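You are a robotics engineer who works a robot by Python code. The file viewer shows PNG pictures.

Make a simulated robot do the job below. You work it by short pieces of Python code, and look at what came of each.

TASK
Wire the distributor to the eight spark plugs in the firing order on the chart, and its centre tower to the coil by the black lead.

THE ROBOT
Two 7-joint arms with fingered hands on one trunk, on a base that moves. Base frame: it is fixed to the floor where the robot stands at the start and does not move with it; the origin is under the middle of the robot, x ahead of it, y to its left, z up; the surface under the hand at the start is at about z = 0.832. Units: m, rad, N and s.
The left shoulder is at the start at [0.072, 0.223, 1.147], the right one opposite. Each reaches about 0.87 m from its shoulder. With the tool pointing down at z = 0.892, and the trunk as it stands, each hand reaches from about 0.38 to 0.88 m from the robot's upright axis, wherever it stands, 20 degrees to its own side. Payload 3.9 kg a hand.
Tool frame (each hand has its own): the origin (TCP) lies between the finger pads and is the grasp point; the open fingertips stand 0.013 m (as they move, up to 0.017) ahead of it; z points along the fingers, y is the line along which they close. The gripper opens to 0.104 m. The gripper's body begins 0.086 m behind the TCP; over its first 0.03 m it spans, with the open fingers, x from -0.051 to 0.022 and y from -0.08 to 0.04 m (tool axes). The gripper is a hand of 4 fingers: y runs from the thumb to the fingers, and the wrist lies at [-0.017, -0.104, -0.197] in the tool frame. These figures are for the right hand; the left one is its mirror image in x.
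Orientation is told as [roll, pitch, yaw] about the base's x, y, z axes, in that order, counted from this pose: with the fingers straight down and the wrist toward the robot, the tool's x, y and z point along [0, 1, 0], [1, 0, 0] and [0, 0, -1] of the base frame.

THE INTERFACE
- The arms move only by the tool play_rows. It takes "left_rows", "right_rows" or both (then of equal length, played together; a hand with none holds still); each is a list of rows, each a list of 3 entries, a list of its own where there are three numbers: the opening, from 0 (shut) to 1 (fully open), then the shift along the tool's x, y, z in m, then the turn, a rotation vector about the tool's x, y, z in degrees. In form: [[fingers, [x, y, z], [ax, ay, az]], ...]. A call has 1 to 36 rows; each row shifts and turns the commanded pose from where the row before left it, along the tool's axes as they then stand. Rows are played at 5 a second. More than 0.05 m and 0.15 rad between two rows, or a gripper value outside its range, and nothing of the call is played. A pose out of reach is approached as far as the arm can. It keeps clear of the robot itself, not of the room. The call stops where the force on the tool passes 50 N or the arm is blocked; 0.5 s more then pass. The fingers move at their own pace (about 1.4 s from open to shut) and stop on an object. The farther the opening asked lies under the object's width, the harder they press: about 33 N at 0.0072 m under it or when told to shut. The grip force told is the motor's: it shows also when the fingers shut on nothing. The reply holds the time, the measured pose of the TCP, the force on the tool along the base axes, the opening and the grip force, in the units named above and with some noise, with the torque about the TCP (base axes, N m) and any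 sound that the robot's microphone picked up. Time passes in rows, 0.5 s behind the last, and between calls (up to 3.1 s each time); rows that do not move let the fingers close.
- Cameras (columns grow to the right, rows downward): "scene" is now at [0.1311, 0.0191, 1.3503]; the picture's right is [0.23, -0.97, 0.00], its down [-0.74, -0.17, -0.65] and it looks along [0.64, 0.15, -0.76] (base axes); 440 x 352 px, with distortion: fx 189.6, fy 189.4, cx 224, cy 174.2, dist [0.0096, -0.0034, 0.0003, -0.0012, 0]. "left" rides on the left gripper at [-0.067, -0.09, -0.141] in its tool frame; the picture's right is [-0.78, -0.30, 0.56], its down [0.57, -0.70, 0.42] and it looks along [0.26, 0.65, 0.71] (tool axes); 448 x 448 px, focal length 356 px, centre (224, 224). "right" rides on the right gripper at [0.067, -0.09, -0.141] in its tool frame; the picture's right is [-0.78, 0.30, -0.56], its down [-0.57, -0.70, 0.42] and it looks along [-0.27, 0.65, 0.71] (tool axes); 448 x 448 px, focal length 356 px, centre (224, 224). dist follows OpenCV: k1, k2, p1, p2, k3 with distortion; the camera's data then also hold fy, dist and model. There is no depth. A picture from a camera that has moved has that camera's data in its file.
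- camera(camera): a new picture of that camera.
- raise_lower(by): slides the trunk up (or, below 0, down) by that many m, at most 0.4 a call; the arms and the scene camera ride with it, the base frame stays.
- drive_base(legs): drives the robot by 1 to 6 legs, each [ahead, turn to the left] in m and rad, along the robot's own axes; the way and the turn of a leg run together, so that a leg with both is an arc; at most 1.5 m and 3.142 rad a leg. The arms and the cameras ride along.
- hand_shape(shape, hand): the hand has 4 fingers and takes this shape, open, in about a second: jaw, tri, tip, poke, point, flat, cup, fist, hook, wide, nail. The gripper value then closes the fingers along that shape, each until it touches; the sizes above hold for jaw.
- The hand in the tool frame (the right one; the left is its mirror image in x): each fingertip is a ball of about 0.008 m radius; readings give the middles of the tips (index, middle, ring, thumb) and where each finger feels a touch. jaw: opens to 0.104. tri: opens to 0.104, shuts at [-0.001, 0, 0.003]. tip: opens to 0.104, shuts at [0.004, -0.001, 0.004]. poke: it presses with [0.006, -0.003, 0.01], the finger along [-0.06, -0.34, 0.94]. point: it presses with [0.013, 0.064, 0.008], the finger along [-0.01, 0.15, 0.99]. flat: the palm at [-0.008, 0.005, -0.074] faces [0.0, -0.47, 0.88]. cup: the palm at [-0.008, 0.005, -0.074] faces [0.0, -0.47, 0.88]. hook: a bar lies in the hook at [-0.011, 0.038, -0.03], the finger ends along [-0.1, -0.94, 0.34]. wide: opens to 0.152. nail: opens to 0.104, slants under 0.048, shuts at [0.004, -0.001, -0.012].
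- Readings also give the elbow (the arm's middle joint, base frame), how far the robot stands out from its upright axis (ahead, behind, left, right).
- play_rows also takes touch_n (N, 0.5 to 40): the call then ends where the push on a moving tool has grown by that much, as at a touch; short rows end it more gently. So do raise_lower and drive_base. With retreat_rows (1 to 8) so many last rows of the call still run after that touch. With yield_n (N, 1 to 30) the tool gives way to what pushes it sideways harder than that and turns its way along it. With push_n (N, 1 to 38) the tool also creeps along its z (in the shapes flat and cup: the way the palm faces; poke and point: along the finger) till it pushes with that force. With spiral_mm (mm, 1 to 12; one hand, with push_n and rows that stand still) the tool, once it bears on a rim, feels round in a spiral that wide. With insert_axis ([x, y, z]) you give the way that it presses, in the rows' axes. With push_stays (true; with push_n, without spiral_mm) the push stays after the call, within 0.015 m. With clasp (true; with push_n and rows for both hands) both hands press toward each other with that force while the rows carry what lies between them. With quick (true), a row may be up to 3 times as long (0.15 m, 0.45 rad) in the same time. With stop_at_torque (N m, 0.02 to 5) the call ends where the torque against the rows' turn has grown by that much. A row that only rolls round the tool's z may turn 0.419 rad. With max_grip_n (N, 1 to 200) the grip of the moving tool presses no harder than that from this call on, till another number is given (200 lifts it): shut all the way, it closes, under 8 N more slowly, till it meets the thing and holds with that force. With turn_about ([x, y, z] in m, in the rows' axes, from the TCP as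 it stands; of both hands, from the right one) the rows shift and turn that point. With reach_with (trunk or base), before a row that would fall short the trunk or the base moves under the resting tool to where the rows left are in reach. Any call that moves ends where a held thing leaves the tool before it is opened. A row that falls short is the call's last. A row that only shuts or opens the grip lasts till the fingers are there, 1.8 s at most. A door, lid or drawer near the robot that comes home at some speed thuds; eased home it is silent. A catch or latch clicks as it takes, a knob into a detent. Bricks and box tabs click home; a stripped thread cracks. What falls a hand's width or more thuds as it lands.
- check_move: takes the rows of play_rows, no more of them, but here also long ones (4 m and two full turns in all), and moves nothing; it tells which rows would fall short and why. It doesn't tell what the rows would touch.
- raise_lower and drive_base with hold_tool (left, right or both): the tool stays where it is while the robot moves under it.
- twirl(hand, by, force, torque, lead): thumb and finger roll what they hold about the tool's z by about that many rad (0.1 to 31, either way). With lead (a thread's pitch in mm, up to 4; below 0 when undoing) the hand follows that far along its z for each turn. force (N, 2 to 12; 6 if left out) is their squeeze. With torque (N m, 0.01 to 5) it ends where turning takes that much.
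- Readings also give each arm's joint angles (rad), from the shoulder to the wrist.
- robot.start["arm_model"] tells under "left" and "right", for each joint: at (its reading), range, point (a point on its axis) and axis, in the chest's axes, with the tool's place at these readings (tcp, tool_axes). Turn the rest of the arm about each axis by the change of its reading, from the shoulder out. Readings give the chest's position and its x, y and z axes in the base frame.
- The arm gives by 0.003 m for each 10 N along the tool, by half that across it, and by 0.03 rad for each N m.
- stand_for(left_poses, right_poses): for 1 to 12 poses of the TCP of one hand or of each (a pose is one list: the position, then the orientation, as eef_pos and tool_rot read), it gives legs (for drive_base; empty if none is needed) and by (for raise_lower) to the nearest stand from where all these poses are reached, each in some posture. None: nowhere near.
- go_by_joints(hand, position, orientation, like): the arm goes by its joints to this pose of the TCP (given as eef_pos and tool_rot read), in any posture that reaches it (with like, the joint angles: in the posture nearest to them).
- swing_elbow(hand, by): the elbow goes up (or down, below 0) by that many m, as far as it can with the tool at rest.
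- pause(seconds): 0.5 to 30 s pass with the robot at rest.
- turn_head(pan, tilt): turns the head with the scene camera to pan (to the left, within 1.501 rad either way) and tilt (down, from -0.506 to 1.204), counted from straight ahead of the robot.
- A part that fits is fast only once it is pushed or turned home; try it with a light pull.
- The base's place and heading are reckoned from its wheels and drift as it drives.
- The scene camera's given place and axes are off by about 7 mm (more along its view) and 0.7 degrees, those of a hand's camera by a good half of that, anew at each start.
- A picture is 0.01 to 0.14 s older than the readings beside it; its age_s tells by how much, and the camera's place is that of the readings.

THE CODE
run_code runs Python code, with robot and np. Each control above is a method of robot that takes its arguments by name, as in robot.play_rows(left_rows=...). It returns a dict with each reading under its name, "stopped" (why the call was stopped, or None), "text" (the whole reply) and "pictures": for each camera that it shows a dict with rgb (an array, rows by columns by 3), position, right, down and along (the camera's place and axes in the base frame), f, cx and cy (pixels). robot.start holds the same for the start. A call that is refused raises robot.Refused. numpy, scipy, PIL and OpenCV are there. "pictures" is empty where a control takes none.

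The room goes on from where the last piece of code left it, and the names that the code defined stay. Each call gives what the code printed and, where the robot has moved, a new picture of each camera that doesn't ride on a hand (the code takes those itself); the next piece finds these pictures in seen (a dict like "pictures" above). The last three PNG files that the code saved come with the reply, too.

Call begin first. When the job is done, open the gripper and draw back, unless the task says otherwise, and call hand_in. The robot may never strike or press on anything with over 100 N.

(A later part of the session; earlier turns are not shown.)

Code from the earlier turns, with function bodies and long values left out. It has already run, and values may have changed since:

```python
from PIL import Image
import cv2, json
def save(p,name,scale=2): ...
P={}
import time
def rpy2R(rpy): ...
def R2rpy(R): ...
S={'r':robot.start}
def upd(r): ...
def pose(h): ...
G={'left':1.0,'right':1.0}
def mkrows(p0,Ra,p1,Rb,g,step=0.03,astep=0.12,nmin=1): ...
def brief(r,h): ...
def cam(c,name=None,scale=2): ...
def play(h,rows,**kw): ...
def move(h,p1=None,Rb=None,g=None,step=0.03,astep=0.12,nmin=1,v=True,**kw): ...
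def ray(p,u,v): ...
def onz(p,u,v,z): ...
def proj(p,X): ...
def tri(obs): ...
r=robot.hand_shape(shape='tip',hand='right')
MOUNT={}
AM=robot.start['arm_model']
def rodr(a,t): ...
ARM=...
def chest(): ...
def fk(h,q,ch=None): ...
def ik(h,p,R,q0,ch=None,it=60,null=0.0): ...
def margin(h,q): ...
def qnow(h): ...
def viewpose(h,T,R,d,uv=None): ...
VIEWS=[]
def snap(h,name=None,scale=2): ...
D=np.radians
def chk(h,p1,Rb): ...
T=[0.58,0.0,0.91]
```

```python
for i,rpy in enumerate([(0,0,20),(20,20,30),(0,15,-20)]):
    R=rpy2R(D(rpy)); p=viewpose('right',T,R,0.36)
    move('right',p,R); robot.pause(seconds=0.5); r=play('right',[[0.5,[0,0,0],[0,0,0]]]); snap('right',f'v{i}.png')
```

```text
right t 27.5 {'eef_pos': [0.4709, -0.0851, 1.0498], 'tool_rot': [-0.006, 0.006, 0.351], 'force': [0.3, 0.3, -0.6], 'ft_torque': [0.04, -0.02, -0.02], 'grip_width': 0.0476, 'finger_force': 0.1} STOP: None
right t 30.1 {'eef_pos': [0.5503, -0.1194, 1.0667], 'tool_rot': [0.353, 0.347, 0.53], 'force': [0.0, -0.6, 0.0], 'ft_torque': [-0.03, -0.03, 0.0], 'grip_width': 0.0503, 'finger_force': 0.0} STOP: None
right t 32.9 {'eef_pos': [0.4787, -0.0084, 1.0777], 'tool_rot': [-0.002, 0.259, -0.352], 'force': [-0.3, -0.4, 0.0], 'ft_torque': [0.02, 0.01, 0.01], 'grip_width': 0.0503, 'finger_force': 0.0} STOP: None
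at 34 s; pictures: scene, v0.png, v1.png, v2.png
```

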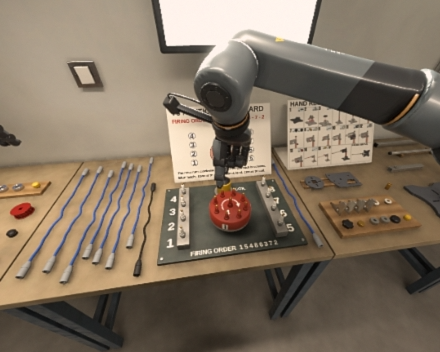

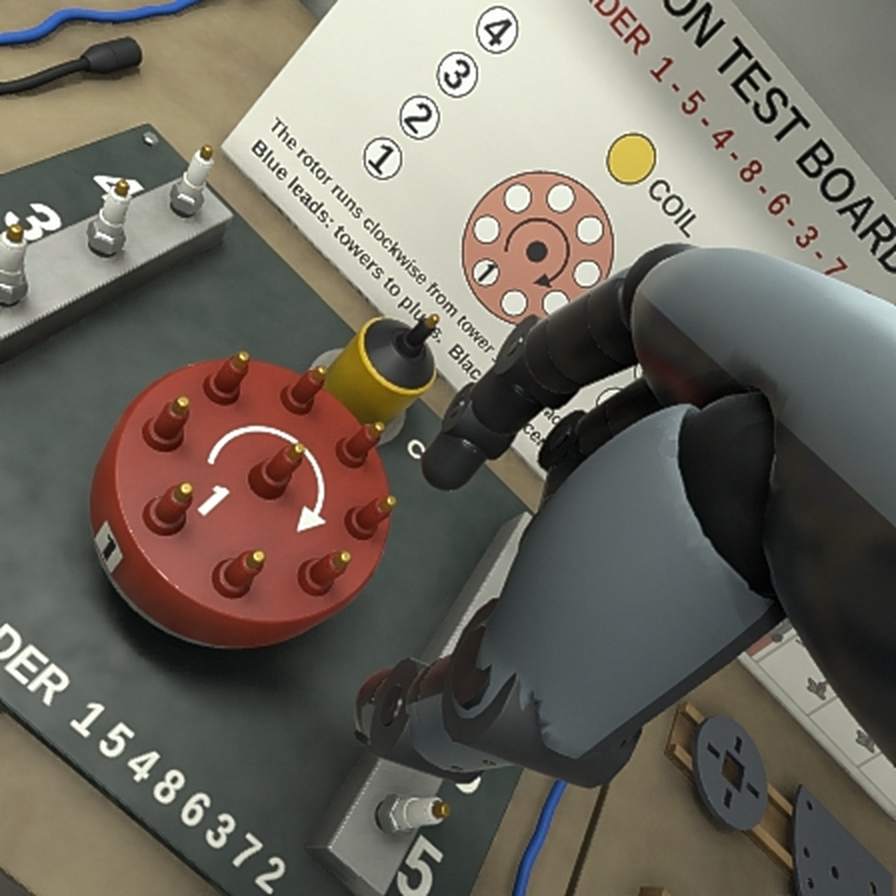

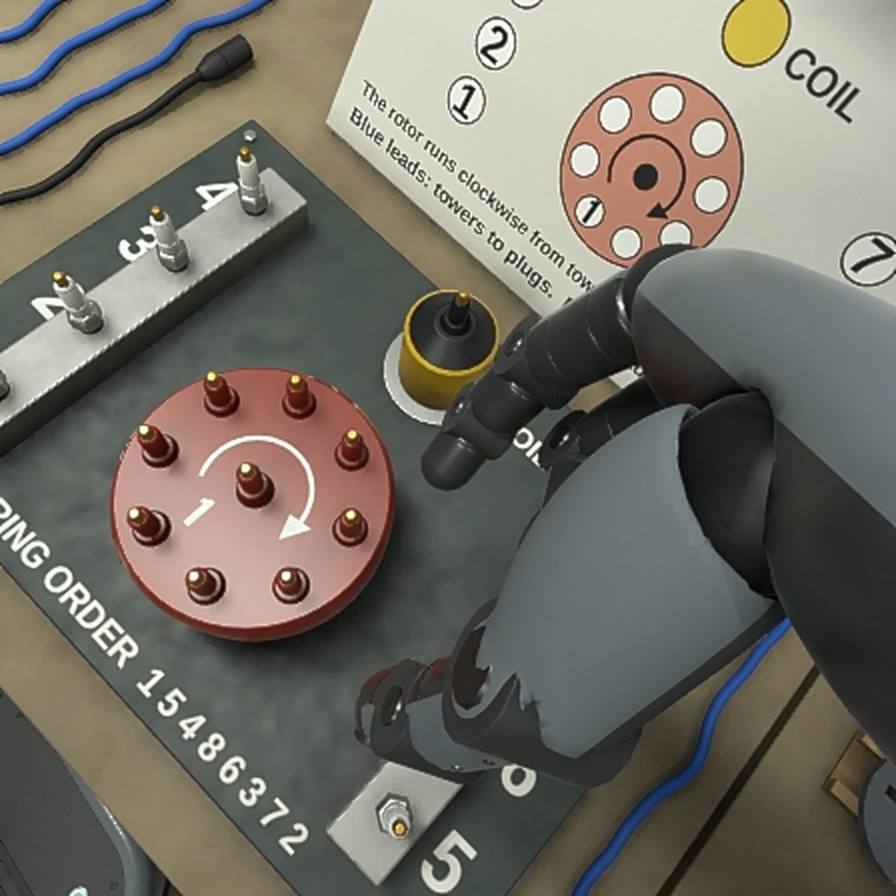

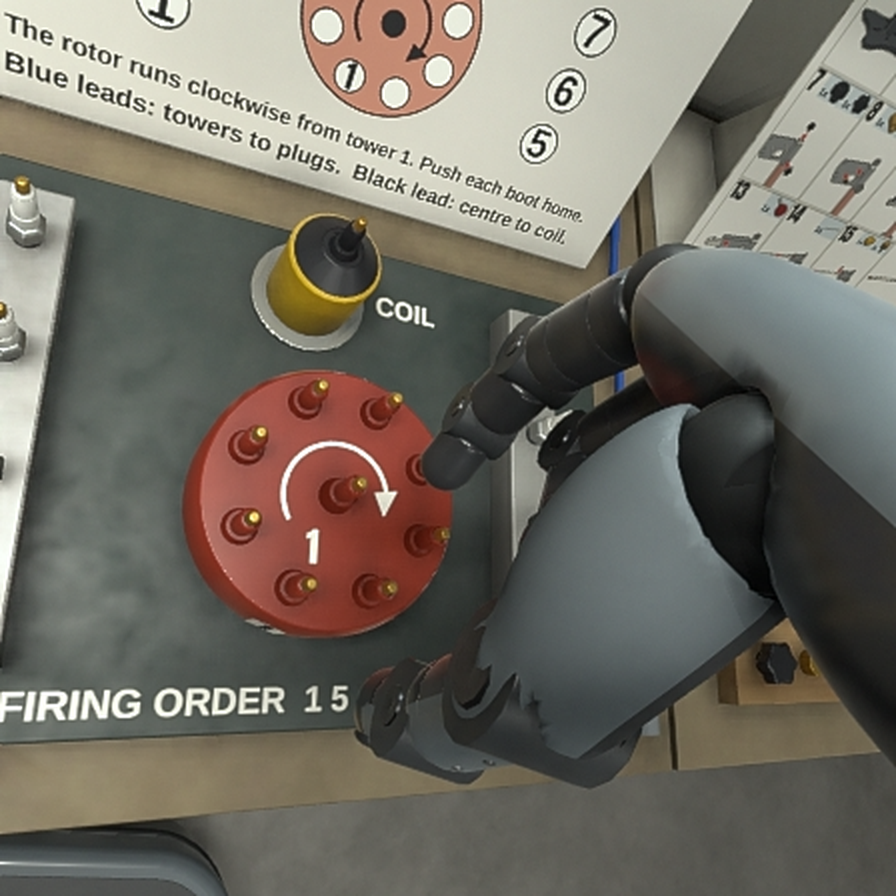

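```python
v0,v1,v2=VIEWS[:3]
man={'T1':[(186,491),(136,516),(310,584)],'T2':[(182,404),(146,432),(254,518)],'T3':[(243,359),(213,380),(261,434)],'T4':[(321,373),(296,381),(322,387)],
'T5':[(380,428),(353,437),(397,399)],'T6':[(392,502),(351,516),None],'T7':[(344,557),(288,577),(442,535)],'T8':[(257,558),(199,579),(391,588)],'C':[(297,451),(247,470),(361,483)],
'K':[(433,321),(463,298),(361,225)],'P4':[(206,152),(245,153),(23,185)],'P3':[(121,188),(157,214),None],'P2':[(14,234),(61,278),None],'P5':[(441,809),(400,828),None]}
POST={}
for k,l in man.items():
    X,res=tri([(v,a[0]/2,a[1]/2) for v,a in zip(VIEWS,l) if a]); POST[k]=X; print(k,X,res)
for i,(rpy,T_,d) in enumerate([((0,0,10),[0.53,0.15,0.91],0.36),((15,20,25),[0.53,0.15,0.91],0.36),((0,5,0),[0.58,-0.17,0.91],0.36)]):
    R=rpy2R(D(rpy)); p=viewpose('right',T_,R,d)
    print(chk('right',p,R)[:100])
    move('right',p,R); upd(robot.pause(seconds=0.7)); snap('right',f'v{i}.png')
```

```text
T1 [ 0.4892 -0.0136  0.9383] [array([0.9, 0.1]), array([ 0.6, -0.8]), array([-0.5,  1.5])]
T2 [0.5111 0.0159 0.9386] [array([1.4, 0.1]), array([ 0.3, -0.5]), array([-1. ,  1.3])]
T3 [0.5472 0.021  0.9387] [array([1. , 0.2]), array([ 0.2, -0.6]), array([-0.7,  1.1])]
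T4 [ 0.5768 -0.0006  0.9385] [array([ 0.7, -0.4]), array([ 0.4, -0. ]), array([-0.6,  1. ])]
T5 [ 0.5823 -0.0372  0.9395] [array([0.4, 0.1]), array([ 0.4, -0.8]), array([-0.3,  1. ])]
T6 [ 0.5596 -0.0666  0.9402] [array([0. , 0.1]), array([-0.1, -0.1])]
T7 [ 0.5242 -0.0716  0.9381] [array([0.7, 0.4]), array([ 0.1, -0.8]), array([-0.4,  0.7])]
T8 [ 0.495  -0.0504  0.937 ] [array([1.6, 0.7]), array([-0. , -0.8]), array([-0.9,  0.9])]
C [ 0.5359 -0.0252  0.9441] [array([ 1.3, -0.2]), array([ 0.5, -0.4]), array([-1. ,  1.5])]
K [ 0.6739 -0.0051  0.928 ] [array([ 0.6, -0. ]), array([ 0.1, -0.3]), array([-0.5,  0.7])]
P4 [0.6374 0.1413 0.9085] [array([ 1.1, -0.3]), array([0.1, 0.5]), array([-1.3,  0.6])]
P3 [0.578  0.1342 0.9059] [array([-0., -0.]), array([-0.,  0.])]
P2 [0.5192 0.1264 0.9044] [array([-0.2, -0.5]), array([0.2, 0.4])]
P5 [ 0.5027 -0.1817  0.9063] [array([0.2, 0.5]), array([-0.1, -0.5])]
every row is in reach
right fingertips at the last pose, as now bent (base frame): [[0.439, 0.1, 1.0
right t 35.1 {'eef_pos': [0.4095, 0.0872, 1.0499], 'tool_rot': [0.002, 0.006, 0.171], 'force': [-0.9, 0.9, -0.1], 'ft_torque': [0.0, 0.02, 0.02], 'grip_width': 0.0503, 'finger_force': 0.0} STOP: None
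every row is in reach
right fingertips at the last pose, as now bent (base frame): [[0.512, 0.067, 1
right t 37.0 {'eef_pos': [0.4882, 0.0441, 1.0716], 'tool_rot': [0.263, 0.349, 0.442], 'force': [0.1, 0.0, -0.1], 'ft_torque': [-0.01, 0.0, -0.02], 'grip_width': 0.0503, 'finger_force': 0.1} STOP: None
every row is in reach
right fingertips at the last pose, as now bent (base frame): [[0.493, -0.204, 
right t 39.9 {'eef_pos': [0.4594, -0.2146, 1.0597], 'tool_rot': [0.0, 0.086, -0.001], 'force': [-0.4, 0.9, 0.3], 'ft_torque': [0.02, 0.01, -0.01], 'grip_width': 0.0503, 'finger_force': 0.1} STOP: None
at 41 s; pictures: scene, v0.png, v1.png, v2.png
```

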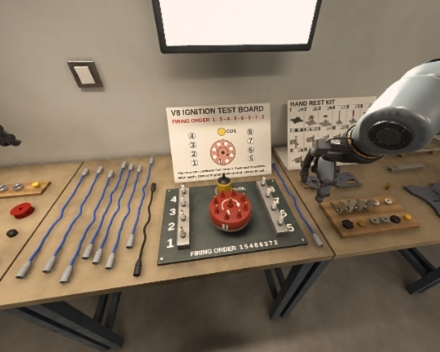

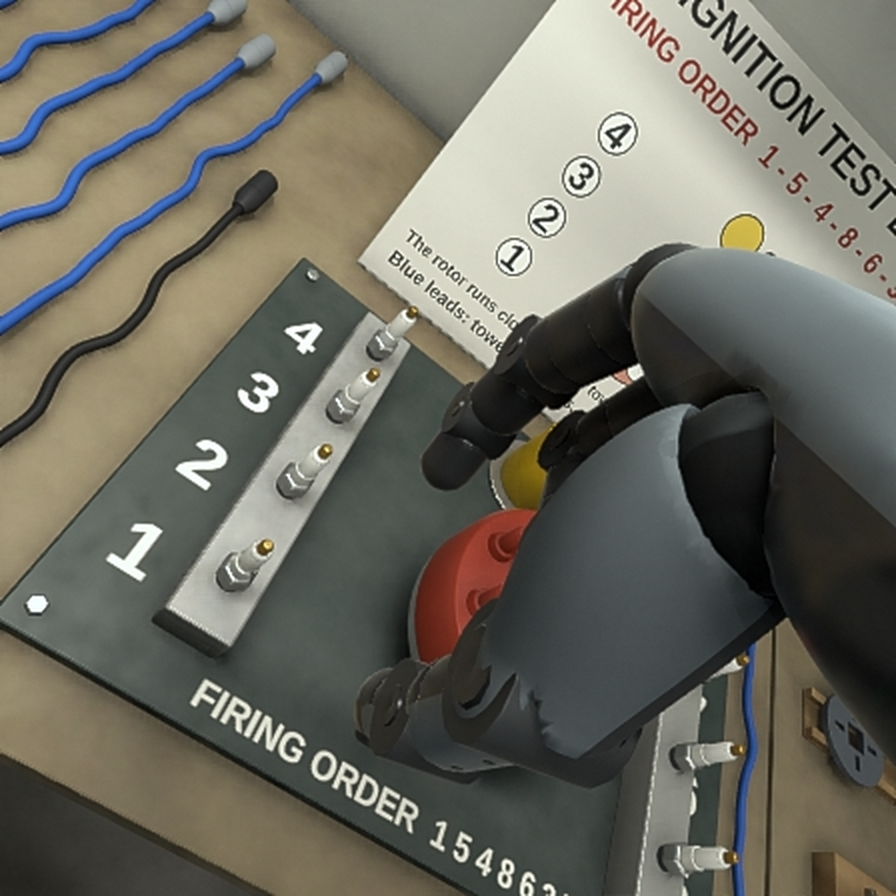

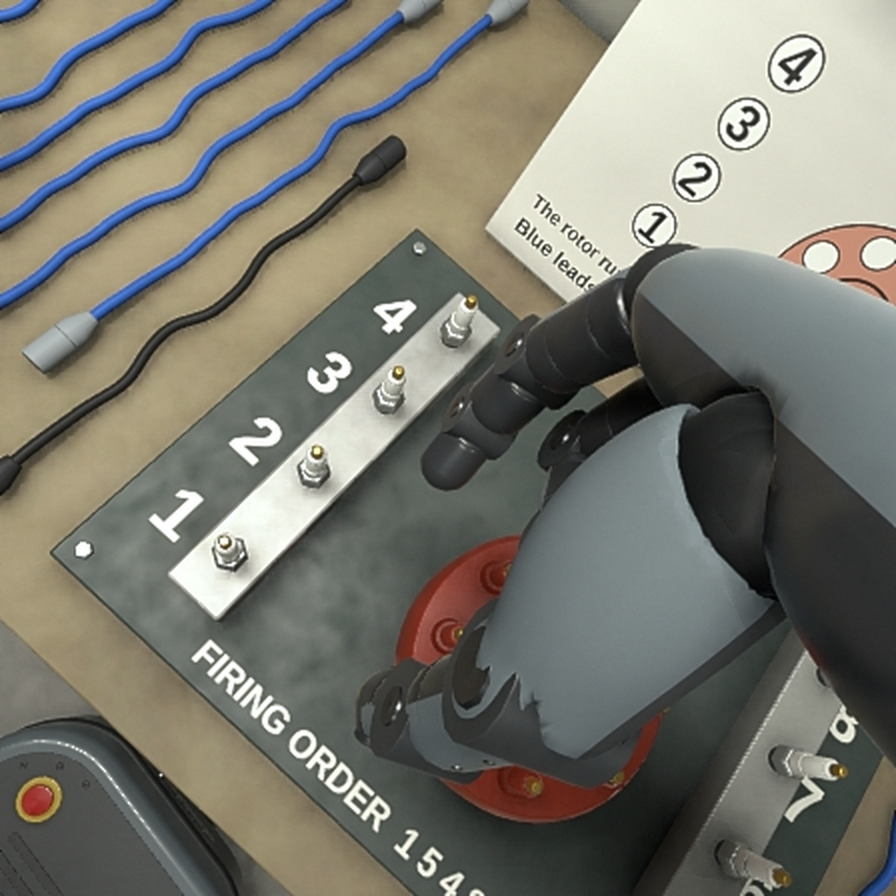

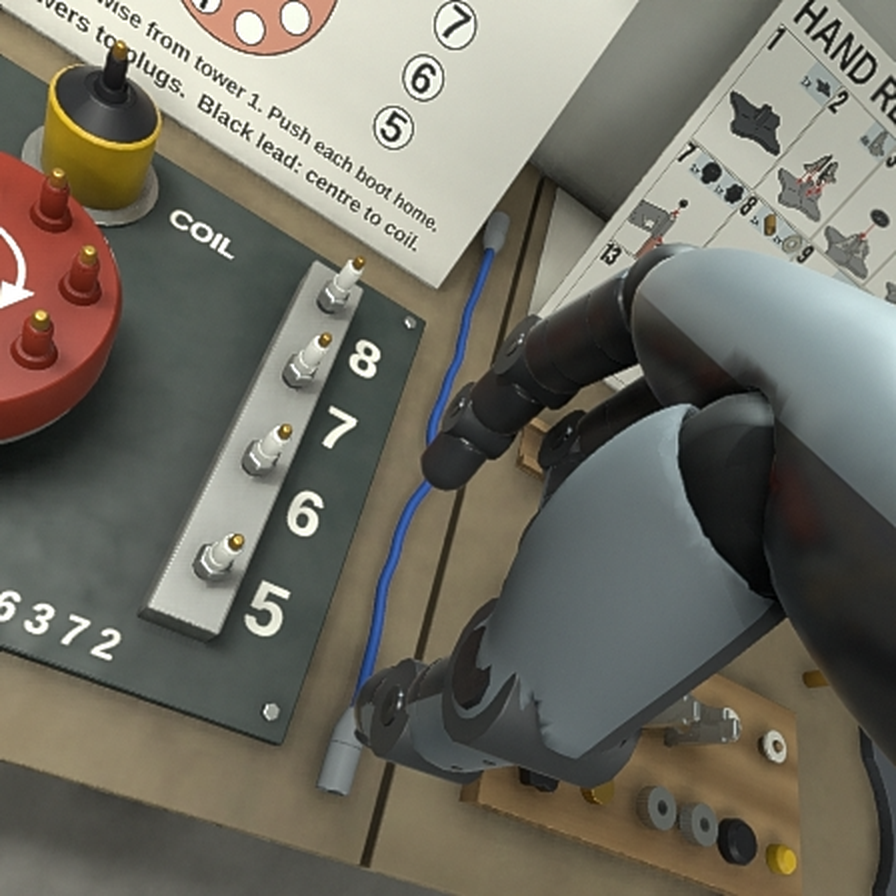

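```python
R=rpy2R(D((0,20,-25))); p=viewpose('right',[0.58,-0.17,0.91],R,0.36); print(p,chk('right',p,R)[:60])
move('right',p,R); upd(robot.pause(seconds=0.7)); snap('right')
R=rpy2R(D((20,10,25))); p=viewpose('right',[0.58,-0.17,0.91],R,0.36); print(p,chk('right',p,R)[:60])
move('right',p,R); upd(robot.pause(seconds=0.7)); snap('right')
move('right',[0.40,-0.33,1.12],rpy2R([0,0,0]))
upd(robot.hand_shape(shape='tip',hand='left')); G['left']=0.5
LV=[((0,0,-10),[0.55,0.03,0.91],0.36),((-20,20,-25),[0.55,0.03,0.91],0.36),((0,15,25),[0.55,0.05,0.91],0.36)]
for rpy,T_,d in LV:
    R=rpy2R(D(rpy)); p=viewpose('left',T_,R,d)
    print(p,chk('left',p,R)[:200])
```

```text
[ 0.4923 -0.1772  1.0871] every row is in reach
right fingertips at the last pose, as 
right t 42.0 {'eef_pos': [0.4922, -0.1785, 1.0862], 'tool_rot': [0.002, 0.351, -0.442], 'force': [-0.1, 0.5, 0.4], 'ft_torque': [0.01, -0.02, 0.01], 'grip_width': 0.0503, 'finger_force': 0.1} STOP: None
[ 0.5178 -0.2971  1.0481] right hand would fall short: row 6, 7 (row 6: joint 7 at its
right t 44.6 {'eef_pos': [0.5139, -0.2775, 1.0548], 'tool_rot': [0.31, 0.228, 0.304], 'force': [0.2, -0.7, 0.2], 'ft_torque': [-0.02, 0.0, 0.0], 'grip_width': 0.0503, 'finger_force': 0.2} STOP: None
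right t 47.7 {'eef_pos': [0.3991, -0.3311, 1.1214], 'tool_rot': [0.005, -0.002, 0.0], 'force': [0.3, 0.0, -0.1], 'ft_torque': [0.0, -0.01, 0.01], 'grip_width': 0.0503, 'finger_force': 0.0} STOP: None
[0.4286 0.0973 1.0513] left hand would fall short: row 5, 6, 7 (row 5: joint 1, 4 at its end (1 is at the shoulder); short by 0.012 m and 0.0 rad; another posture of the arm reaches the last pose; with reach_with the robot 
[0.513  0.1475 1.0652] every row is in reach
left fingertips at the last pose, as now bent (base frame): [[0.559, 0.114, 1.047], [0.534, 0.167, 1.102], [0.539, 0.187, 1.103], [0.463, 0.172, 1.085]]
[0.4491 0.0529 1.0805] every row is in reach
left fingertips at the last pose, as now bent (base frame): [[0.506, 0.066, 1.063], [0.453, 0.067, 1.124], [0.443, 0.083, 1.131], [0.398, 0.029, 1.096]]
at 49 s; pictures: scene
```

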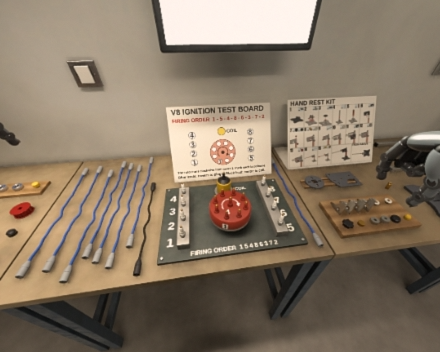

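```python
LV=[((-20,20,-25),[0.55,0.03,0.91],0.36),((0,15,25),[0.55,0.05,0.91],0.36),((0,0,-25),[0.56,0.05,0.91],0.36),((-20,25,-70),[0.56,0.07,0.91],0.36)]
for i,(rpy,T_,d) in enumerate(LV):
    R=rpy2R(D(rpy)); p=viewpose('left',T_,R,d)
    t=chk('left',p,R); print(p,t[:100])
    if t.startswith('every'):
        move('left',p,R); upd(robot.pause(seconds=0.7)); snap('left',f'v{i}.png')
```

```text
[0.513  0.1475 1.0652] every row is in reach
left fingertips at the last pose, as now bent (base frame): [[0.559, 0.114, 1.
left t 51.5 {'eef_pos': [0.5125, 0.1498, 1.0673], 'tool_rot': [-0.348, 0.352, -0.432], 'force': [-0.4, 0.0, 0.2], 'ft_torque': [0.0, -0.03, 0.0], 'grip_width': 0.0514, 'finger_force': 0.2} STOP: None
[0.4491 0.0529 1.0805] every row is in reach
left fingertips at the last pose, as now bent (base frame): [[0.481, 0.056, 1.
left t 54.0 {'eef_pos': [0.4486, 0.0531, 1.0788], 'tool_rot': [-0.003, 0.255, 0.435], 'force': [1.0, -0.4, 0.1], 'ft_torque': [0.01, -0.01, 0.0], 'grip_width': 0.0514, 'finger_force': 0.1} STOP: None
[0.4602 0.1464 1.0513] every row is in reach
left fingertips at the last pose, as now bent (base frame): [[0.485, 0.122, 1.
left t 56.7 {'eef_pos': [0.4594, 0.1453, 1.051], 'tool_rot': [0.002, 0.001, -0.439], 'force': [0.5, -0.2, 0.1], 'ft_torque': [-0.01, 0.0, 0.0], 'grip_width': 0.0514, 'finger_force': 0.0} STOP: None
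[0.6216 0.1662 1.0718] every row is in reach
left fingertips at the last pose, as now bent (base frame): [[0.622, 0.135, 1.
left t 59.5 {'eef_pos': [0.6212, 0.1669, 1.0726], 'tool_rot': [-0.35, 0.434, -1.226], 'force': [0.2, -0.3, 0.0], 'ft_torque': [-0.06, -0.01, 0.02], 'grip_width': 0.0514, 'finger_force': 0.0} STOP: None
at 60 s; pictures: scene, v1.png, v2.png, v3.png
```

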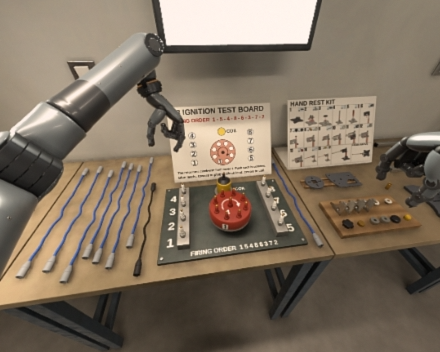

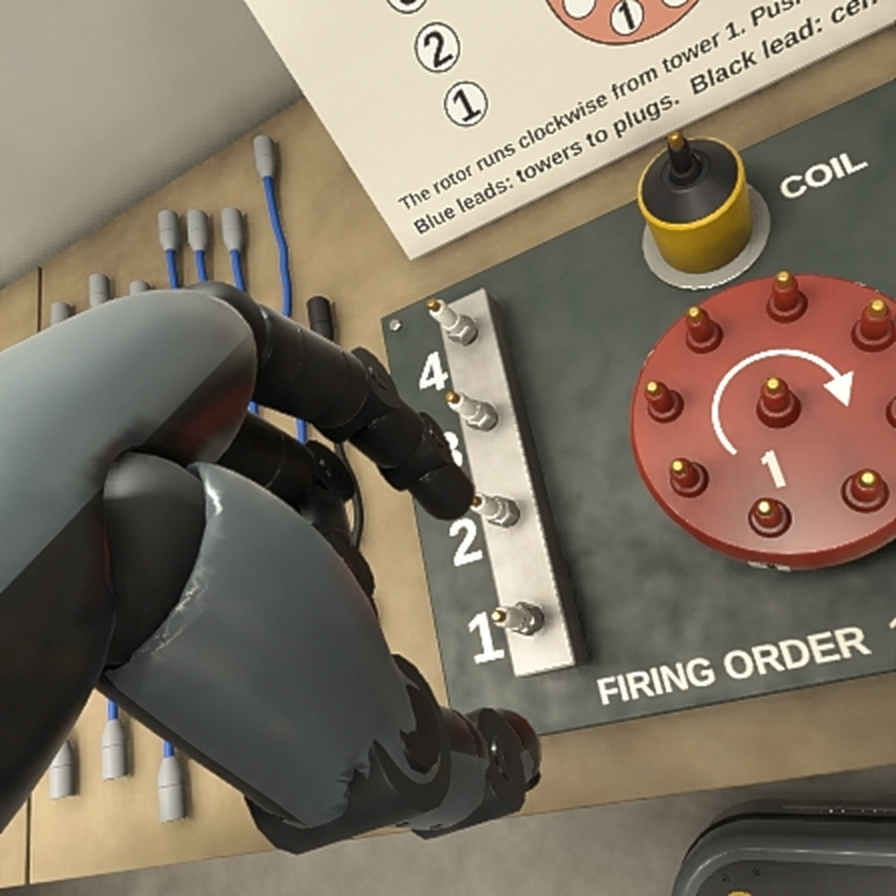

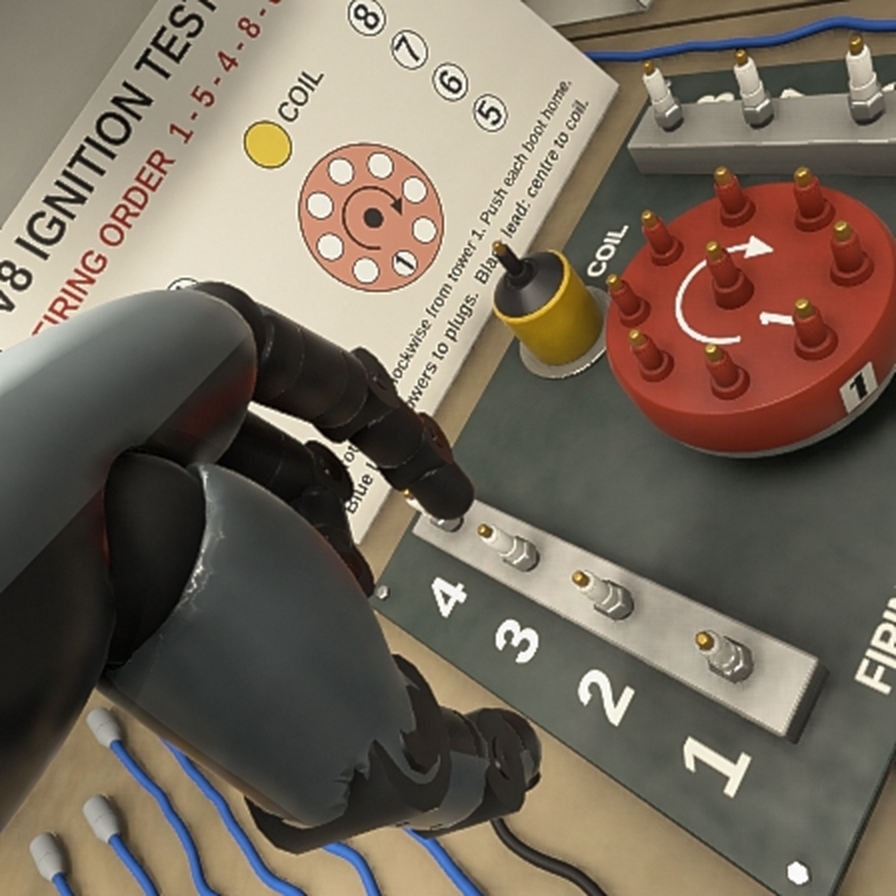

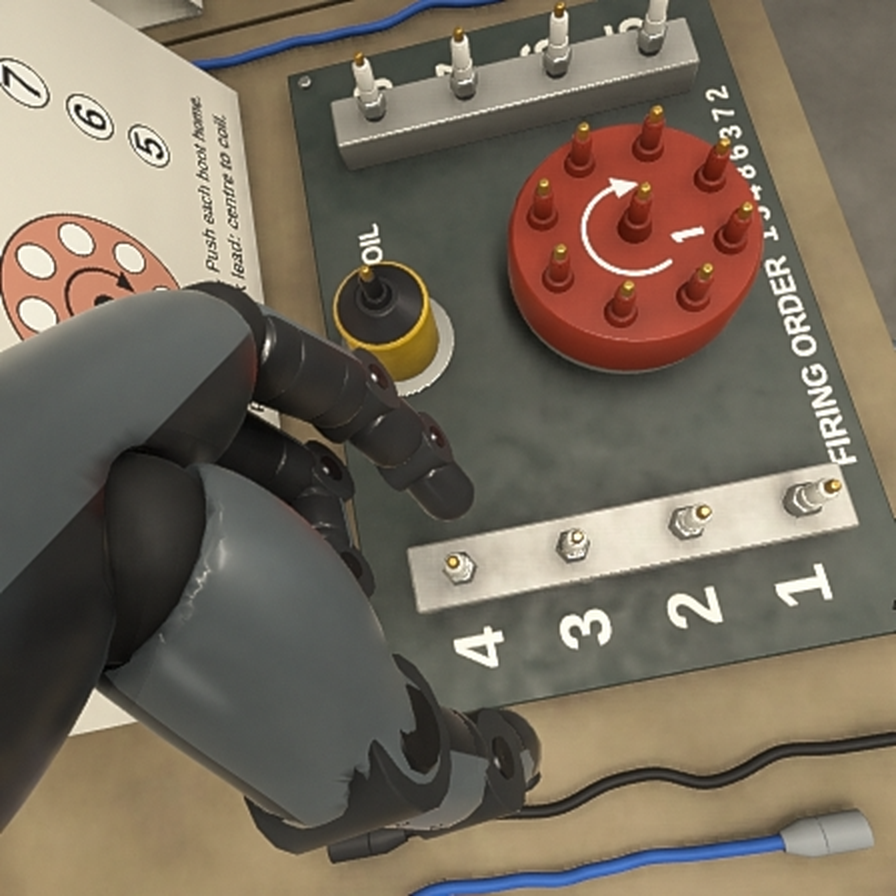

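```python
from scipy.optimize import least_squares
from scipy import ndimage as ndi
u_=(POST['P4']-POST['P2'])/2;u_[2]=0
POST['P1']=POST['P2']-u_
for i in (1,2,3): POST['P%d'%(5+i)]=POST['P5']+u_*i
for k in POST:
    if k[0]=='P':POST[k][2]=0.906
CAL={h:np.zeros(6) for h in MOUNT}
def calcam(v,cal=None):
    c=CAL[v['hand']] if cal is None else cal
    Rc=np.array([v['right'],v['down'],v['along']]).T
    Rn=Rc@cv2.Rodrigues(c[3:6])[0]
    return dict(position=v['position']+Rc@c[:3],right=Rn[:,0],down=Rn[:,1],along=Rn[:,2],f=v['f'],cx=v['cx'],cy=v['cy'],rgb=v['rgb'])
def brass(v,uv,rad=7):
    im=v['rgb'].astype(float);u0,v0=int(round(uv[0])),int(round(uv[1]))
    if not(rad+2<u0<446-rad and rad+2<v0<446-rad):return None
    w=im[v0-rad-2:v0+rad+3,u0-rad-2:u0+rad+3];R_,G_,B_=w[...,0],w[...,1],w[...,2]
    m=(G_-B_>28)&(G_>0.58*R_)&(B_<0.62*G_+0.0)|((G_>200)&(R_>200)&(G_-B_>45))
    m=ndi.binary_fill_holes(m)
    lab,n=ndi.label(m)
    best=None
    for i in range(1,n+1):
        ys,xs=np.nonzero(lab==i)
        if len(xs)<10 or len(xs)>110: continue
        if xs.min()==0 or ys.min()==0 or xs.max()==w.shape[1]-1 or ys.max()==w.shape[0]-1: continue
        c=np.array([xs.mean()+u0-rad-2,ys.mean()+v0-rad-2]);d=np.linalg.norm(c-uv)
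        if d<rad and(best is None or d<best[0]):best=(d,c,len(xs))
    return None if best is None else best[1]+0.5
def gather(views,rad):
    obs=[]
    for v in views:
        c=calcam(v)
        for k,X in POST.items():
            uv=brass(v,proj(c,X)-0.5,rad)
            if uv is not None: obs.append((v,k,uv))
    return obs
def ba(obs):
    ks=list(POST)
    def res(x):
        cal={'left':x[:6],'right':x[6:12]};cs={}
        out=[]
        for v,k,uv in obs:
            if v['id'] not in cs: cs[v['id']]=calcam(v,cal[v['hand']])
            i=ks.index(k);out.append(proj(cs[v['id']],x[12+3*i:15+3*i])-uv)
        pri=x[:12]/np.tile([0.004]*3+[0.008]*3,2)*0.3
        return np.r_[np.concatenate(out),pri]
    x0=np.r_[CAL['left'],CAL['right'],np.concatenate([POST[k] for k in ks])]
    s=least_squares(res,x0,loss='soft_l1',f_scale=0.5,x_scale=0.001)
    CAL['left'],CAL['right']=s.x[:6],s.x[6:12]
    for i,k in enumerate(ks):POST[k]=s.x[12+3*i:15+3*i]
    rr=s.fun[:-12].reshape(-1,2);print('n',len(rr),'rms',np.sqrt((rr**2).mean()),'med',np.median(np.abs(rr)))
    return rr,s
for rad in (9,7,6):
    obs=gather(VIEWS,rad); rr,s=ba(obs)
print(CAL)
for k in POST: print(k,POST[k],sum(o[1]==k for o in obs))
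for v in VIEWS:
    m=[i for i,o in enumerate(obs) if o[0] is v]; print(v['id'],v['hand'],len(m),rr[m].mean(0),rr[m].std(0))
print(np.sqrt(np.diag(np.linalg.inv(s.jac.T@s.jac)))[:18]*0.3)
```

```text
n 115 rms 0.6510799107418181 med 0.29843572357779635
n 123 rms 0.682502039457048 med 0.2992398872200539
n 125 rms 0.6857834252378012 med 0.28867860477267016
{'left': array([ 0.0011, -0.0022,  0.0043,  0.0076, -0.0013,  0.002 ]), 'right': array([-0.0012,  0.0031, -0.0007, -0.002 ,  0.0062,  0.0059])}
T1 [ 0.4864 -0.0153  0.9381] 6
T2 [0.5091 0.0141 0.9373] 7
T3 [0.5457 0.0195 0.9376] 7
T4 [ 0.575  -0.0027  0.9384] 7
T5 [ 0.5801 -0.0394  0.938 ] 7
T6 [ 0.5574 -0.0686  0.9381] 9
T7 [ 0.5208 -0.074   0.9383] 9
T8 [ 0.4917 -0.0517  0.9376] 7
C [ 0.5335 -0.0272  0.9447] 6
K [ 0.6715 -0.0079  0.9283] 9
P4 [0.6363 0.1381 0.908 ] 8
P3 [0.5772 0.1299 0.9068] 7
P2 [0.5178 0.1216 0.9065] 5
P5 [ 0.4995 -0.1836  0.9076] 6
P1 [0.4585 0.1134 0.9062] 4
P6 [ 0.5585 -0.1749  0.9084] 7
P7 [ 0.6179 -0.1667  0.9085] 8
P8 [ 0.6773 -0.1585  0.9087] 6
0 right 11 [-0.1368 -0.2036] [0.1766 0.3019]
1 right 10 [-0.8987 -0.1365] [0.3876 0.3684]
2 right 10 [0.1952 0.6411] [0.2352 0.3698]
3 right 7 [-0.2974 -0.1761] [0.3673 0.15  ]
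4 right 7 [0.9742 0.0144] [0.4779 0.198 ]
5 right 7 [0.0826 1.126 ] [0.2296 0.3177]
6 right 6 [ 0.0064 -0.0237] [0.4035 0.2506]
7 right 9 [ 0.2094 -0.7495] [0.2296 0.2219]
8 left 14 [-1.8387 -0.0858] [0.5366 0.203 ]
9 left 12 [0.4724 0.1922] [0.3756 0.3073]
10 left 17 [ 0.1244 -0.3709] [0.3495 0.2781]
11 left 15 [0.2101 0.3835] [0.3049 0.3277]
[0.0006 0.0006 0.0004 0.0016 0.0017 0.0008 0.0006 0.0006 0.0003 0.0016 0.0015 0.0006 0.0002 0.0002 0.0004 0.0002 0.0002 0.0004]
at 60 s; pictures: none, as the robot has not moved
```

```python
LV=[((-20,20,-40),[0.42,0.33,0.84],0.30),((-20,20,-40),[0.78,0.42,0.84],0.36),((0,0,-20),[0.42,0.30,0.84],0.28)]
move('left',[0.5,0.3,1.08])
for i,(rpy,T_,d) in enumerate(LV):
    R=rpy2R(D(rpy)); p=viewpose('left',T_,R,d,(310,220))
    t=chk('left',p,R); print(p,t[:200])
    if t.startswith('every'):
        move('left',p,R); upd(robot.pause(seconds=0.7)); print(snap('left',f'v{i}.png')['id'])
```

```text
left t 62.1 {'eef_pos': [0.4988, 0.2999, 1.0772], 'tool_rot': [-0.35, 0.434, -1.222], 'force': [0.1, -0.3, 0.1], 'ft_torque': [-0.01, -0.03, 0.01], 'grip_width': 0.0514, 'finger_force': 0.0} STOP: None
[0.4369 0.4211 0.945 ] every row is in reach
left fingertips at the last pose, as now bent (base frame): [[0.453, 0.392, 0.934], [0.462, 0.434, 0.984], [0.472, 0.452, 0.986], [0.41, 0.442, 0.955]]
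left t 64.0 {'eef_pos': [0.4381, 0.4208, 0.9451], 'tool_rot': [-0.351, 0.347, -0.697], 'force': [0.0, 0.3, -1.1], 'ft_torque': [-0.01, -0.01, 0.02], 'grip_width': 0.0514, 'finger_force': 0.1} STOP: None
12
[0.7932 0.5311 1.0014] left hand would fall short: row 4, 5, 6, 7, 8 (row 4: the arm is stretched; short by 0.006 m and 0.0 rad; no clear posture reaches the last pose from here; it does with the base 0.3 m ahead and 0.0 to
[0.3733 0.3689 0.9292] every row is in reach
left fingertips at the last pose, as now bent (base frame): [[0.399, 0.348, 0.926], [0.373, 0.38, 0.976], [0.376, 0.4, 0.984], [0.339, 0.381, 0.927]]
left t 66.4 {'eef_pos': [0.3727, 0.3711, 0.9273], 'tool_rot': [-0.006, 0.0, -0.356], 'force': [-0.7, 0.0, 0.8], 'ft_torque': [0.03, -0.01, 0.02], 'grip_width': 0.0514, 'finger_force': 0.1} STOP: None
13
at 67 s; pictures: scene, v0.png, v2.png
```

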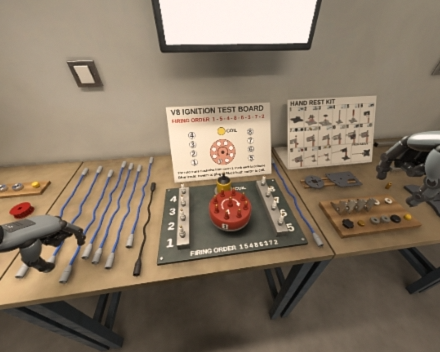

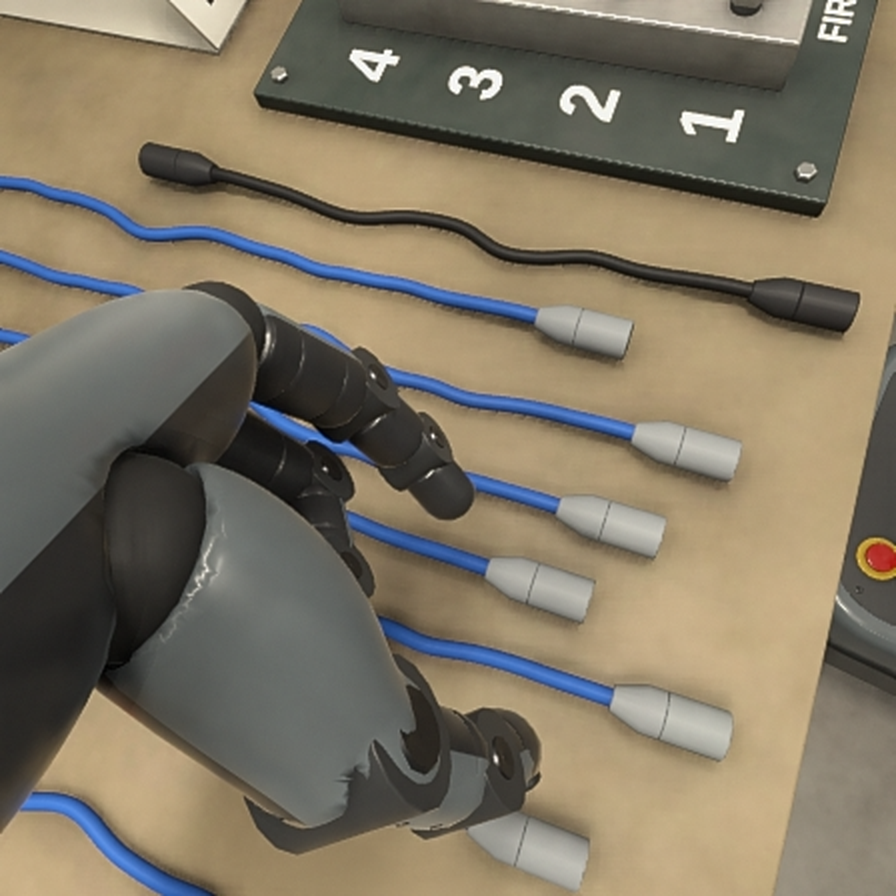

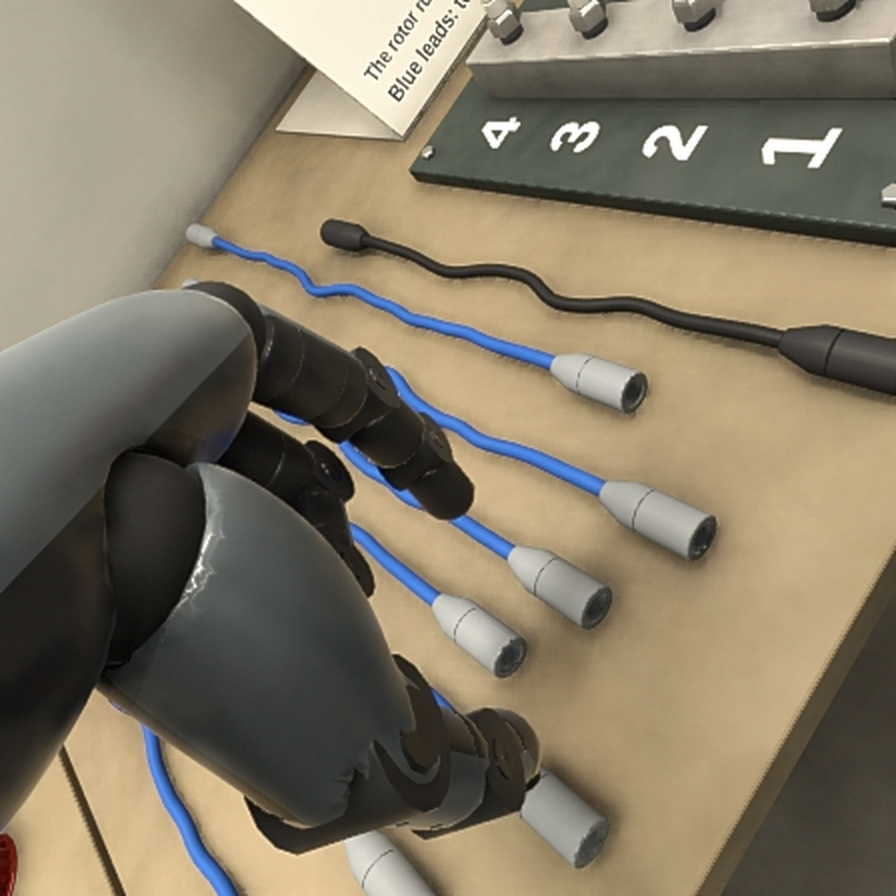

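```python
a,b=calcam(VIEWS[12]),calcam(VIEWS[13])
for n,pa,pb in [('L7 mouth',(629,341),(635,393)),('L7 back',(536,316),(553,362)),('L6 mouth',(737,462),(702,539)),('L6 back',(633,433),(602,490)),('L5 mouth',(661,539),(597,606)),('L5 back',(558,505),(512,554)),('K far back',(215,174),(364,240)),('K near back',(751,293),(781,340))]:
    print(n,*tri([(a,pa[0]/2,pa[1]/2),(b,pb[0]/2,pb[1]/2)]))
print(onz(a,142/2,158/2,0.841),onz(a,215/2,174/2,0.841),onz(a,857/2,313/2,0.841),onz(a,751/2,293/2,0.841))
def ortho(c,xr,yr,z,res=0.0005,grid=0.02):
    xs=np.arange(xr[1],xr[0],-res);ys=np.arange(yr[1],yr[0],-res)
    X,Y=np.meshgrid(xs,ys,indexing='ij');Pw=np.stack([X,Y,np.full_like(X,z)],-1)-c['position']
    zz=Pw@c['along'];x=Pw@c['right']/zz;y=Pw@c['down']/zz
    if 'dist' in c:
        k1,k2,p1,p2,k3=c['dist']; r2=x*x+y*y; f=1+k1*r2+k2*r2*r2
        x,y=x*f+2*p1*x*y+p2*(r2+2*x*x),y*f+p1*(r2+2*y*y)+2*p2*x*y
    im=cv2.remap(c['rgb'],(c['cx']+c['f']*x-0.5).astype('f4'),(c['cy']+c.get('fy',c['f'])*y-0.5).astype('f4'),cv2.INTER_CUBIC)
    im[zz<0]=0
    if grid:
        ov=im.copy()
        for gx in np.arange(np.ceil(xr[0]/grid)*grid,xr[1],grid):
            r_=int(round((xr[1]-gx)/res));cv2.line(ov,(0,r_),(im.shape[1],r_),(255,0,0),1);cv2.putText(im,'%.2f'%gx,(2,r_-2),0,0.4,(0,255,0),1);cv2.putText(ov,'%.2f'%gx,(2,r_-2),0,0.4,(0,255,0),1)
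        for gy in np.arange(np.ceil(yr[0]/grid)*grid,yr[1],grid):
            c_=int(round((yr[1]-gy)/res));cv2.line(ov,(c_,0),(c_,im.shape[0]),(255,0,0),1);cv2.putText(im,'%.2f'%gy,(c_+2,12),0,0.4,(0,255,0),1);cv2.putText(ov,'%.2f'%gy,(c_+2,12),0,0.4,(0,255,0),1)
        im=cv2.addWeighted(im,0.75,ov,0.25,0)
    return im
Image.fromarray(ortho(a,(0.32,0.50),(0.2,0.5),0.841,0.00025)).save('o1.png')
ps=cam('scene')
Image.fromarray(ortho(ps,(0.25,1.05),(-0.45,0.75),0.838,0.001,0.1)).save('o2.png')
```

```text
L7 mouth [0.4393 0.2755 0.8289] [array([-0. ,  0.2]), array([ 0. , -0.2])]
L7 back [0.4816 0.282  0.8322] [array([ 0. , -0.2]), array([0. , 0.2])]
L6 mouth [0.3781 0.3094 0.8309] [array([0. , 0.3]), array([ 0.1, -0.4])]
L6 back [0.4203 0.3158 0.8325] [array([-0., -0.]), array([0. , 0.1])]
L5 mouth [0.3928 0.3511 0.83  ] [array([-0.1, -0.6]), array([-0.1,  0.7])]
L5 back [0.4348 0.3573 0.8317] [array([-0., -0.]), array([0., 0.])]
K far back [0.6751 0.2728 0.8304] [array([-0. , -0.1]), array([0. , 0.1])]
K near back [0.4011 0.234  0.8321] [array([ 0. , -0.3]), array([-0. ,  0.4])]
[0.7098 0.2851 0.841 ] [0.6651 0.2785 0.841 ] [0.36   0.2327 0.841 ] [0.4011 0.2403 0.841 ]
at 67 s; pictures: o1.png, o2.png
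```

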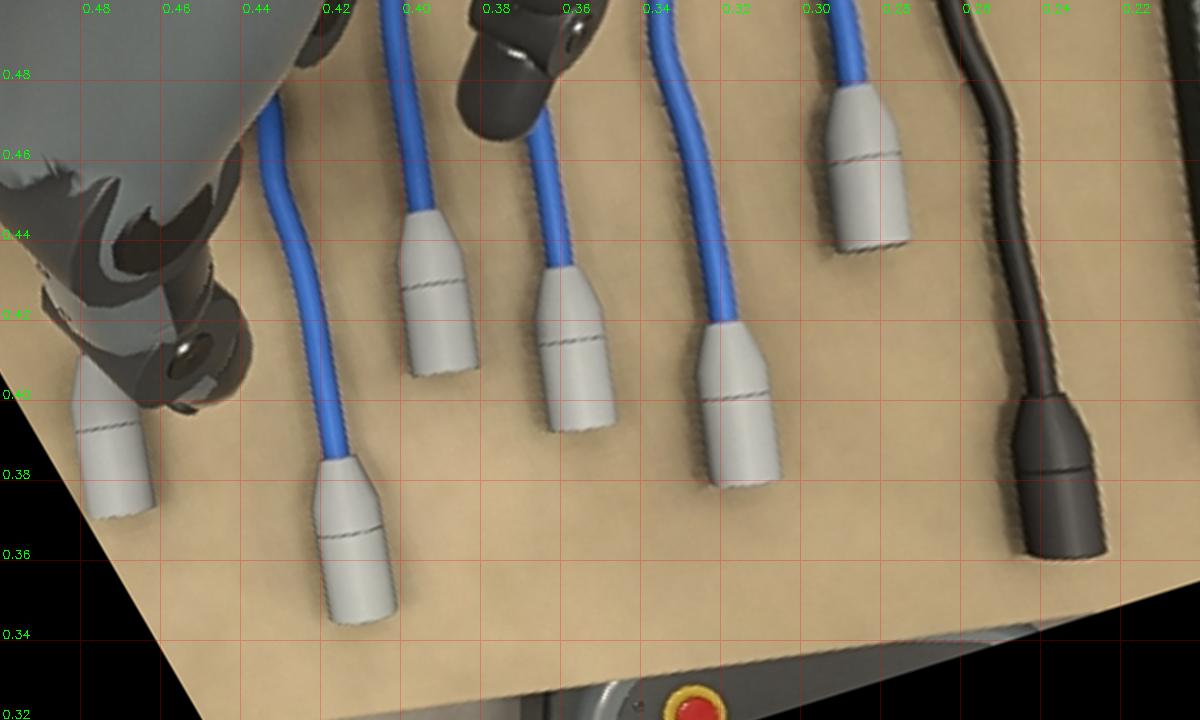

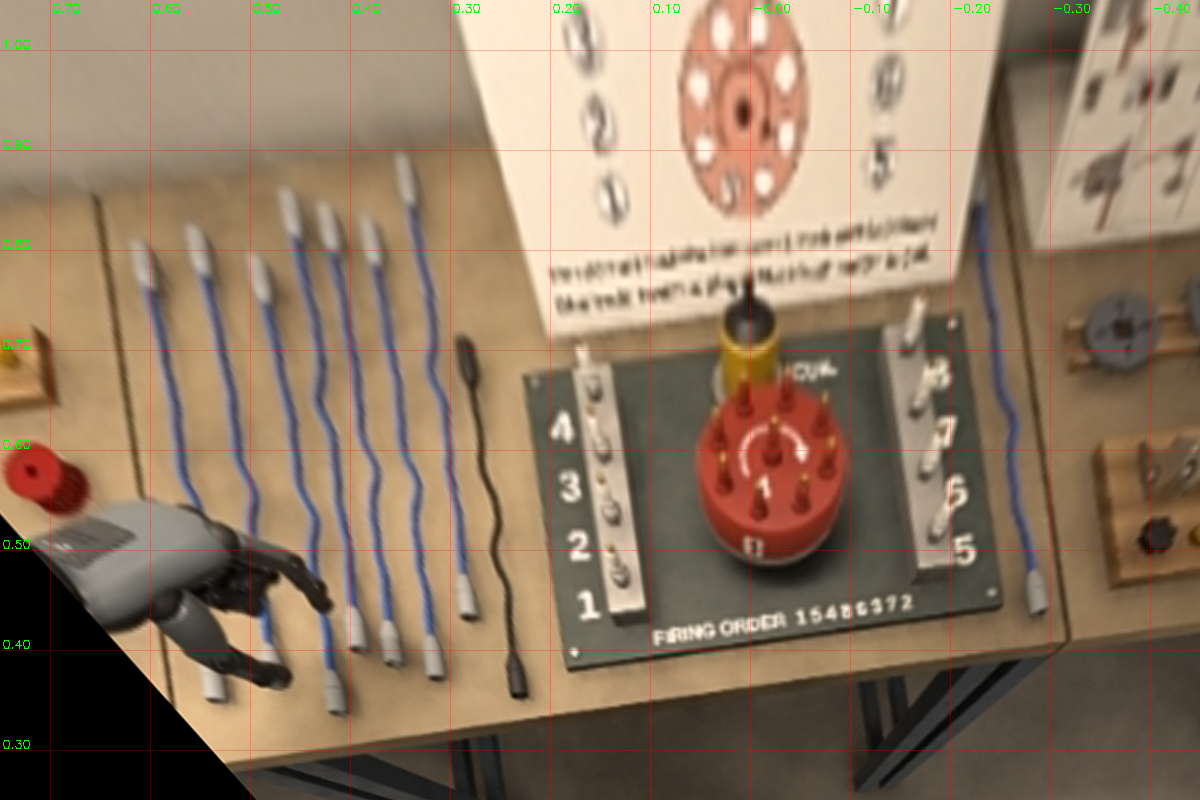

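```python
UP=np.array([0,0,1.])
BA=np.arctan2(*((POST['P4']+POST['P8']-POST['P1']-POST['P5'])[[1,0]])); print(np.degrees(BA))
Ub=np.array([np.cos(BA),np.sin(BA),0]);Wb=np.array([-np.sin(BA),np.cos(BA),0])
def unit(v): v=np.array(v,float); return v/np.linalg.norm(v)
def hd(a): return np.array([np.cos(D(a)),np.sin(D(a)),0])
def mtool(h,typ,al):
    e=np.array([1.,0,0]) if h=='right' else np.array([-1.,0,0]); z=np.array([0,0,1.])
    s=-1 if typ==1 else 1
    m=s*e*np.cos(D(al))+z*np.sin(D(al)); d=-s*e*np.sin(D(al))+z*np.cos(D(al))
    return m,d   # mouth direction, approach direction, in tool
def R_from(m,d,mw,dw):
    mw=unit(mw);dw=unit(dw-mw*(dw@mw)); m=unit(m); d=unit(d-m*(d@m))
    return np.array([mw,dw,np.cross(mw,dw)]).T@np.array([m,d,np.cross(m,d)])
rng=np.random.default_rng(0)
def sols(h,p,R,n=16,ch=None):
    out=[];A=ARM[h]
    for i in range(n):
        q0=qnow(h) if i==0 else np.r_[rng.uniform([-0.3,0.2,-1.3,0.6],[2,1.8,1.3,2.2]),rng.uniform(A['rg'][4:,0],A['rg'][4:,1])*0.8]
        q,e=ik(h,p,R,q0,ch,it=50,null=0.15)
        if e<2e-3: out.append((margin(h,q),q))
    out.sort(key=lambda t:-t[0]); return out
t0=time.time()
for h in ['left','right']:
  for typ,al in [(1,45),(2,20)]:
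    m,d=mtool(h,typ,al)
    for pb in [(0.46,0.278,0.831),(0.37,0.41,0.831),(0.45,-0.285,0.831)]:
        R=R_from(m,d,hd(188),-UP); s=sols(h,np.array(pb),R,10)
        print(h,typ,pb,len(s),s[0] if s else None, fk(h,s[0][1])[2][[3,5]].round(2).tolist() if s else '')
print(time.time()-t0)
```

```text
7.976957114454135
left 1 (0.46, 0.278, 0.831) 3 (np.float64(0.20065571666711124), array([ 1.6772,  0.7059, -2.365 ,  1.1133, -1.0505,  1.773 , -1.3191])) [[0.36, 0.3, 1.21], [0.6, 0.19, 0.98]]
left 1 (0.37, 0.41, 0.831) 5 (np.float64(0.21299531992230025), array([ 1.5258,  1.249 , -2.1157,  1.4784, -1.499 ,  1.7941, -1.3049])) [[0.28, 0.43, 1.21], [0.51, 0.32, 0.98]]
left 1 (0.45, -0.285, 0.831) 0 None 
left 2 (0.46, 0.278, 0.831) 7 (np.float64(0.6880531994688159), array([ 0.7218,  1.3186, -1.0747,  1.3932, -0.8833,  1.3191,  1.7937])) [[0.21, 0.48, 1.11], [0.53, 0.39, 1.01]]
left 2 (0.37, 0.41, 0.831) 7 (np.float64(0.6666787609254148), array([ 0.5955,  1.6818, -1.2328,  1.4691, -0.646 ,  1.3405,  1.4063])) [[0.14, 0.51, 1.17], [0.44, 0.53, 1.01]]
left 2 (0.45, -0.285, 0.831) 6 (np.float64(0.4162476318745943), array([ 1.5328,  0.0148, -1.8393,  0.8043, -0.4497,  0.7417,  2.3381])) [[0.36, 0.12, 1.12], [0.52, -0.17, 1.01]]
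right 1 (0.46, 0.278, 0.831) 0 None 
right 1 (0.37, 0.41, 0.831) 0 None 
right 1 (0.45, -0.285, 0.831) 4 (np.float64(0.22274985095975963), array([ 1.6502,  0.7846, -2.1816,  1.2897, -1.3671,  1.7844, -1.349 ])) [[0.36, -0.32, 1.21], [0.56, -0.16, 0.98]]
right 2 (0.46, 0.278, 0.831) 4 (np.float64(0.1878711526242808), array([ 1.3642, -0.2136, -1.0581,  0.6499,  1.781 , -1.2039, -0.6793])) [[0.33, -0.07, 1.08], [0.56, 0.19, 1.01]]
right 2 (0.37, 0.41, 0.831) 0 None 
right 2 (0.45, -0.285, 0.831) 5 (np.float64(0.5753823975097117), array([ 0.8798,  1.3155, -1.06  ,  1.6569,  2.2088, -1.4317, -1.2059])) [[0.23, -0.47, 1.13], [0.55, -0.38, 1.01]]
2.5077240467071533
at 67 s; pictures: none, as the robot has not moved
```

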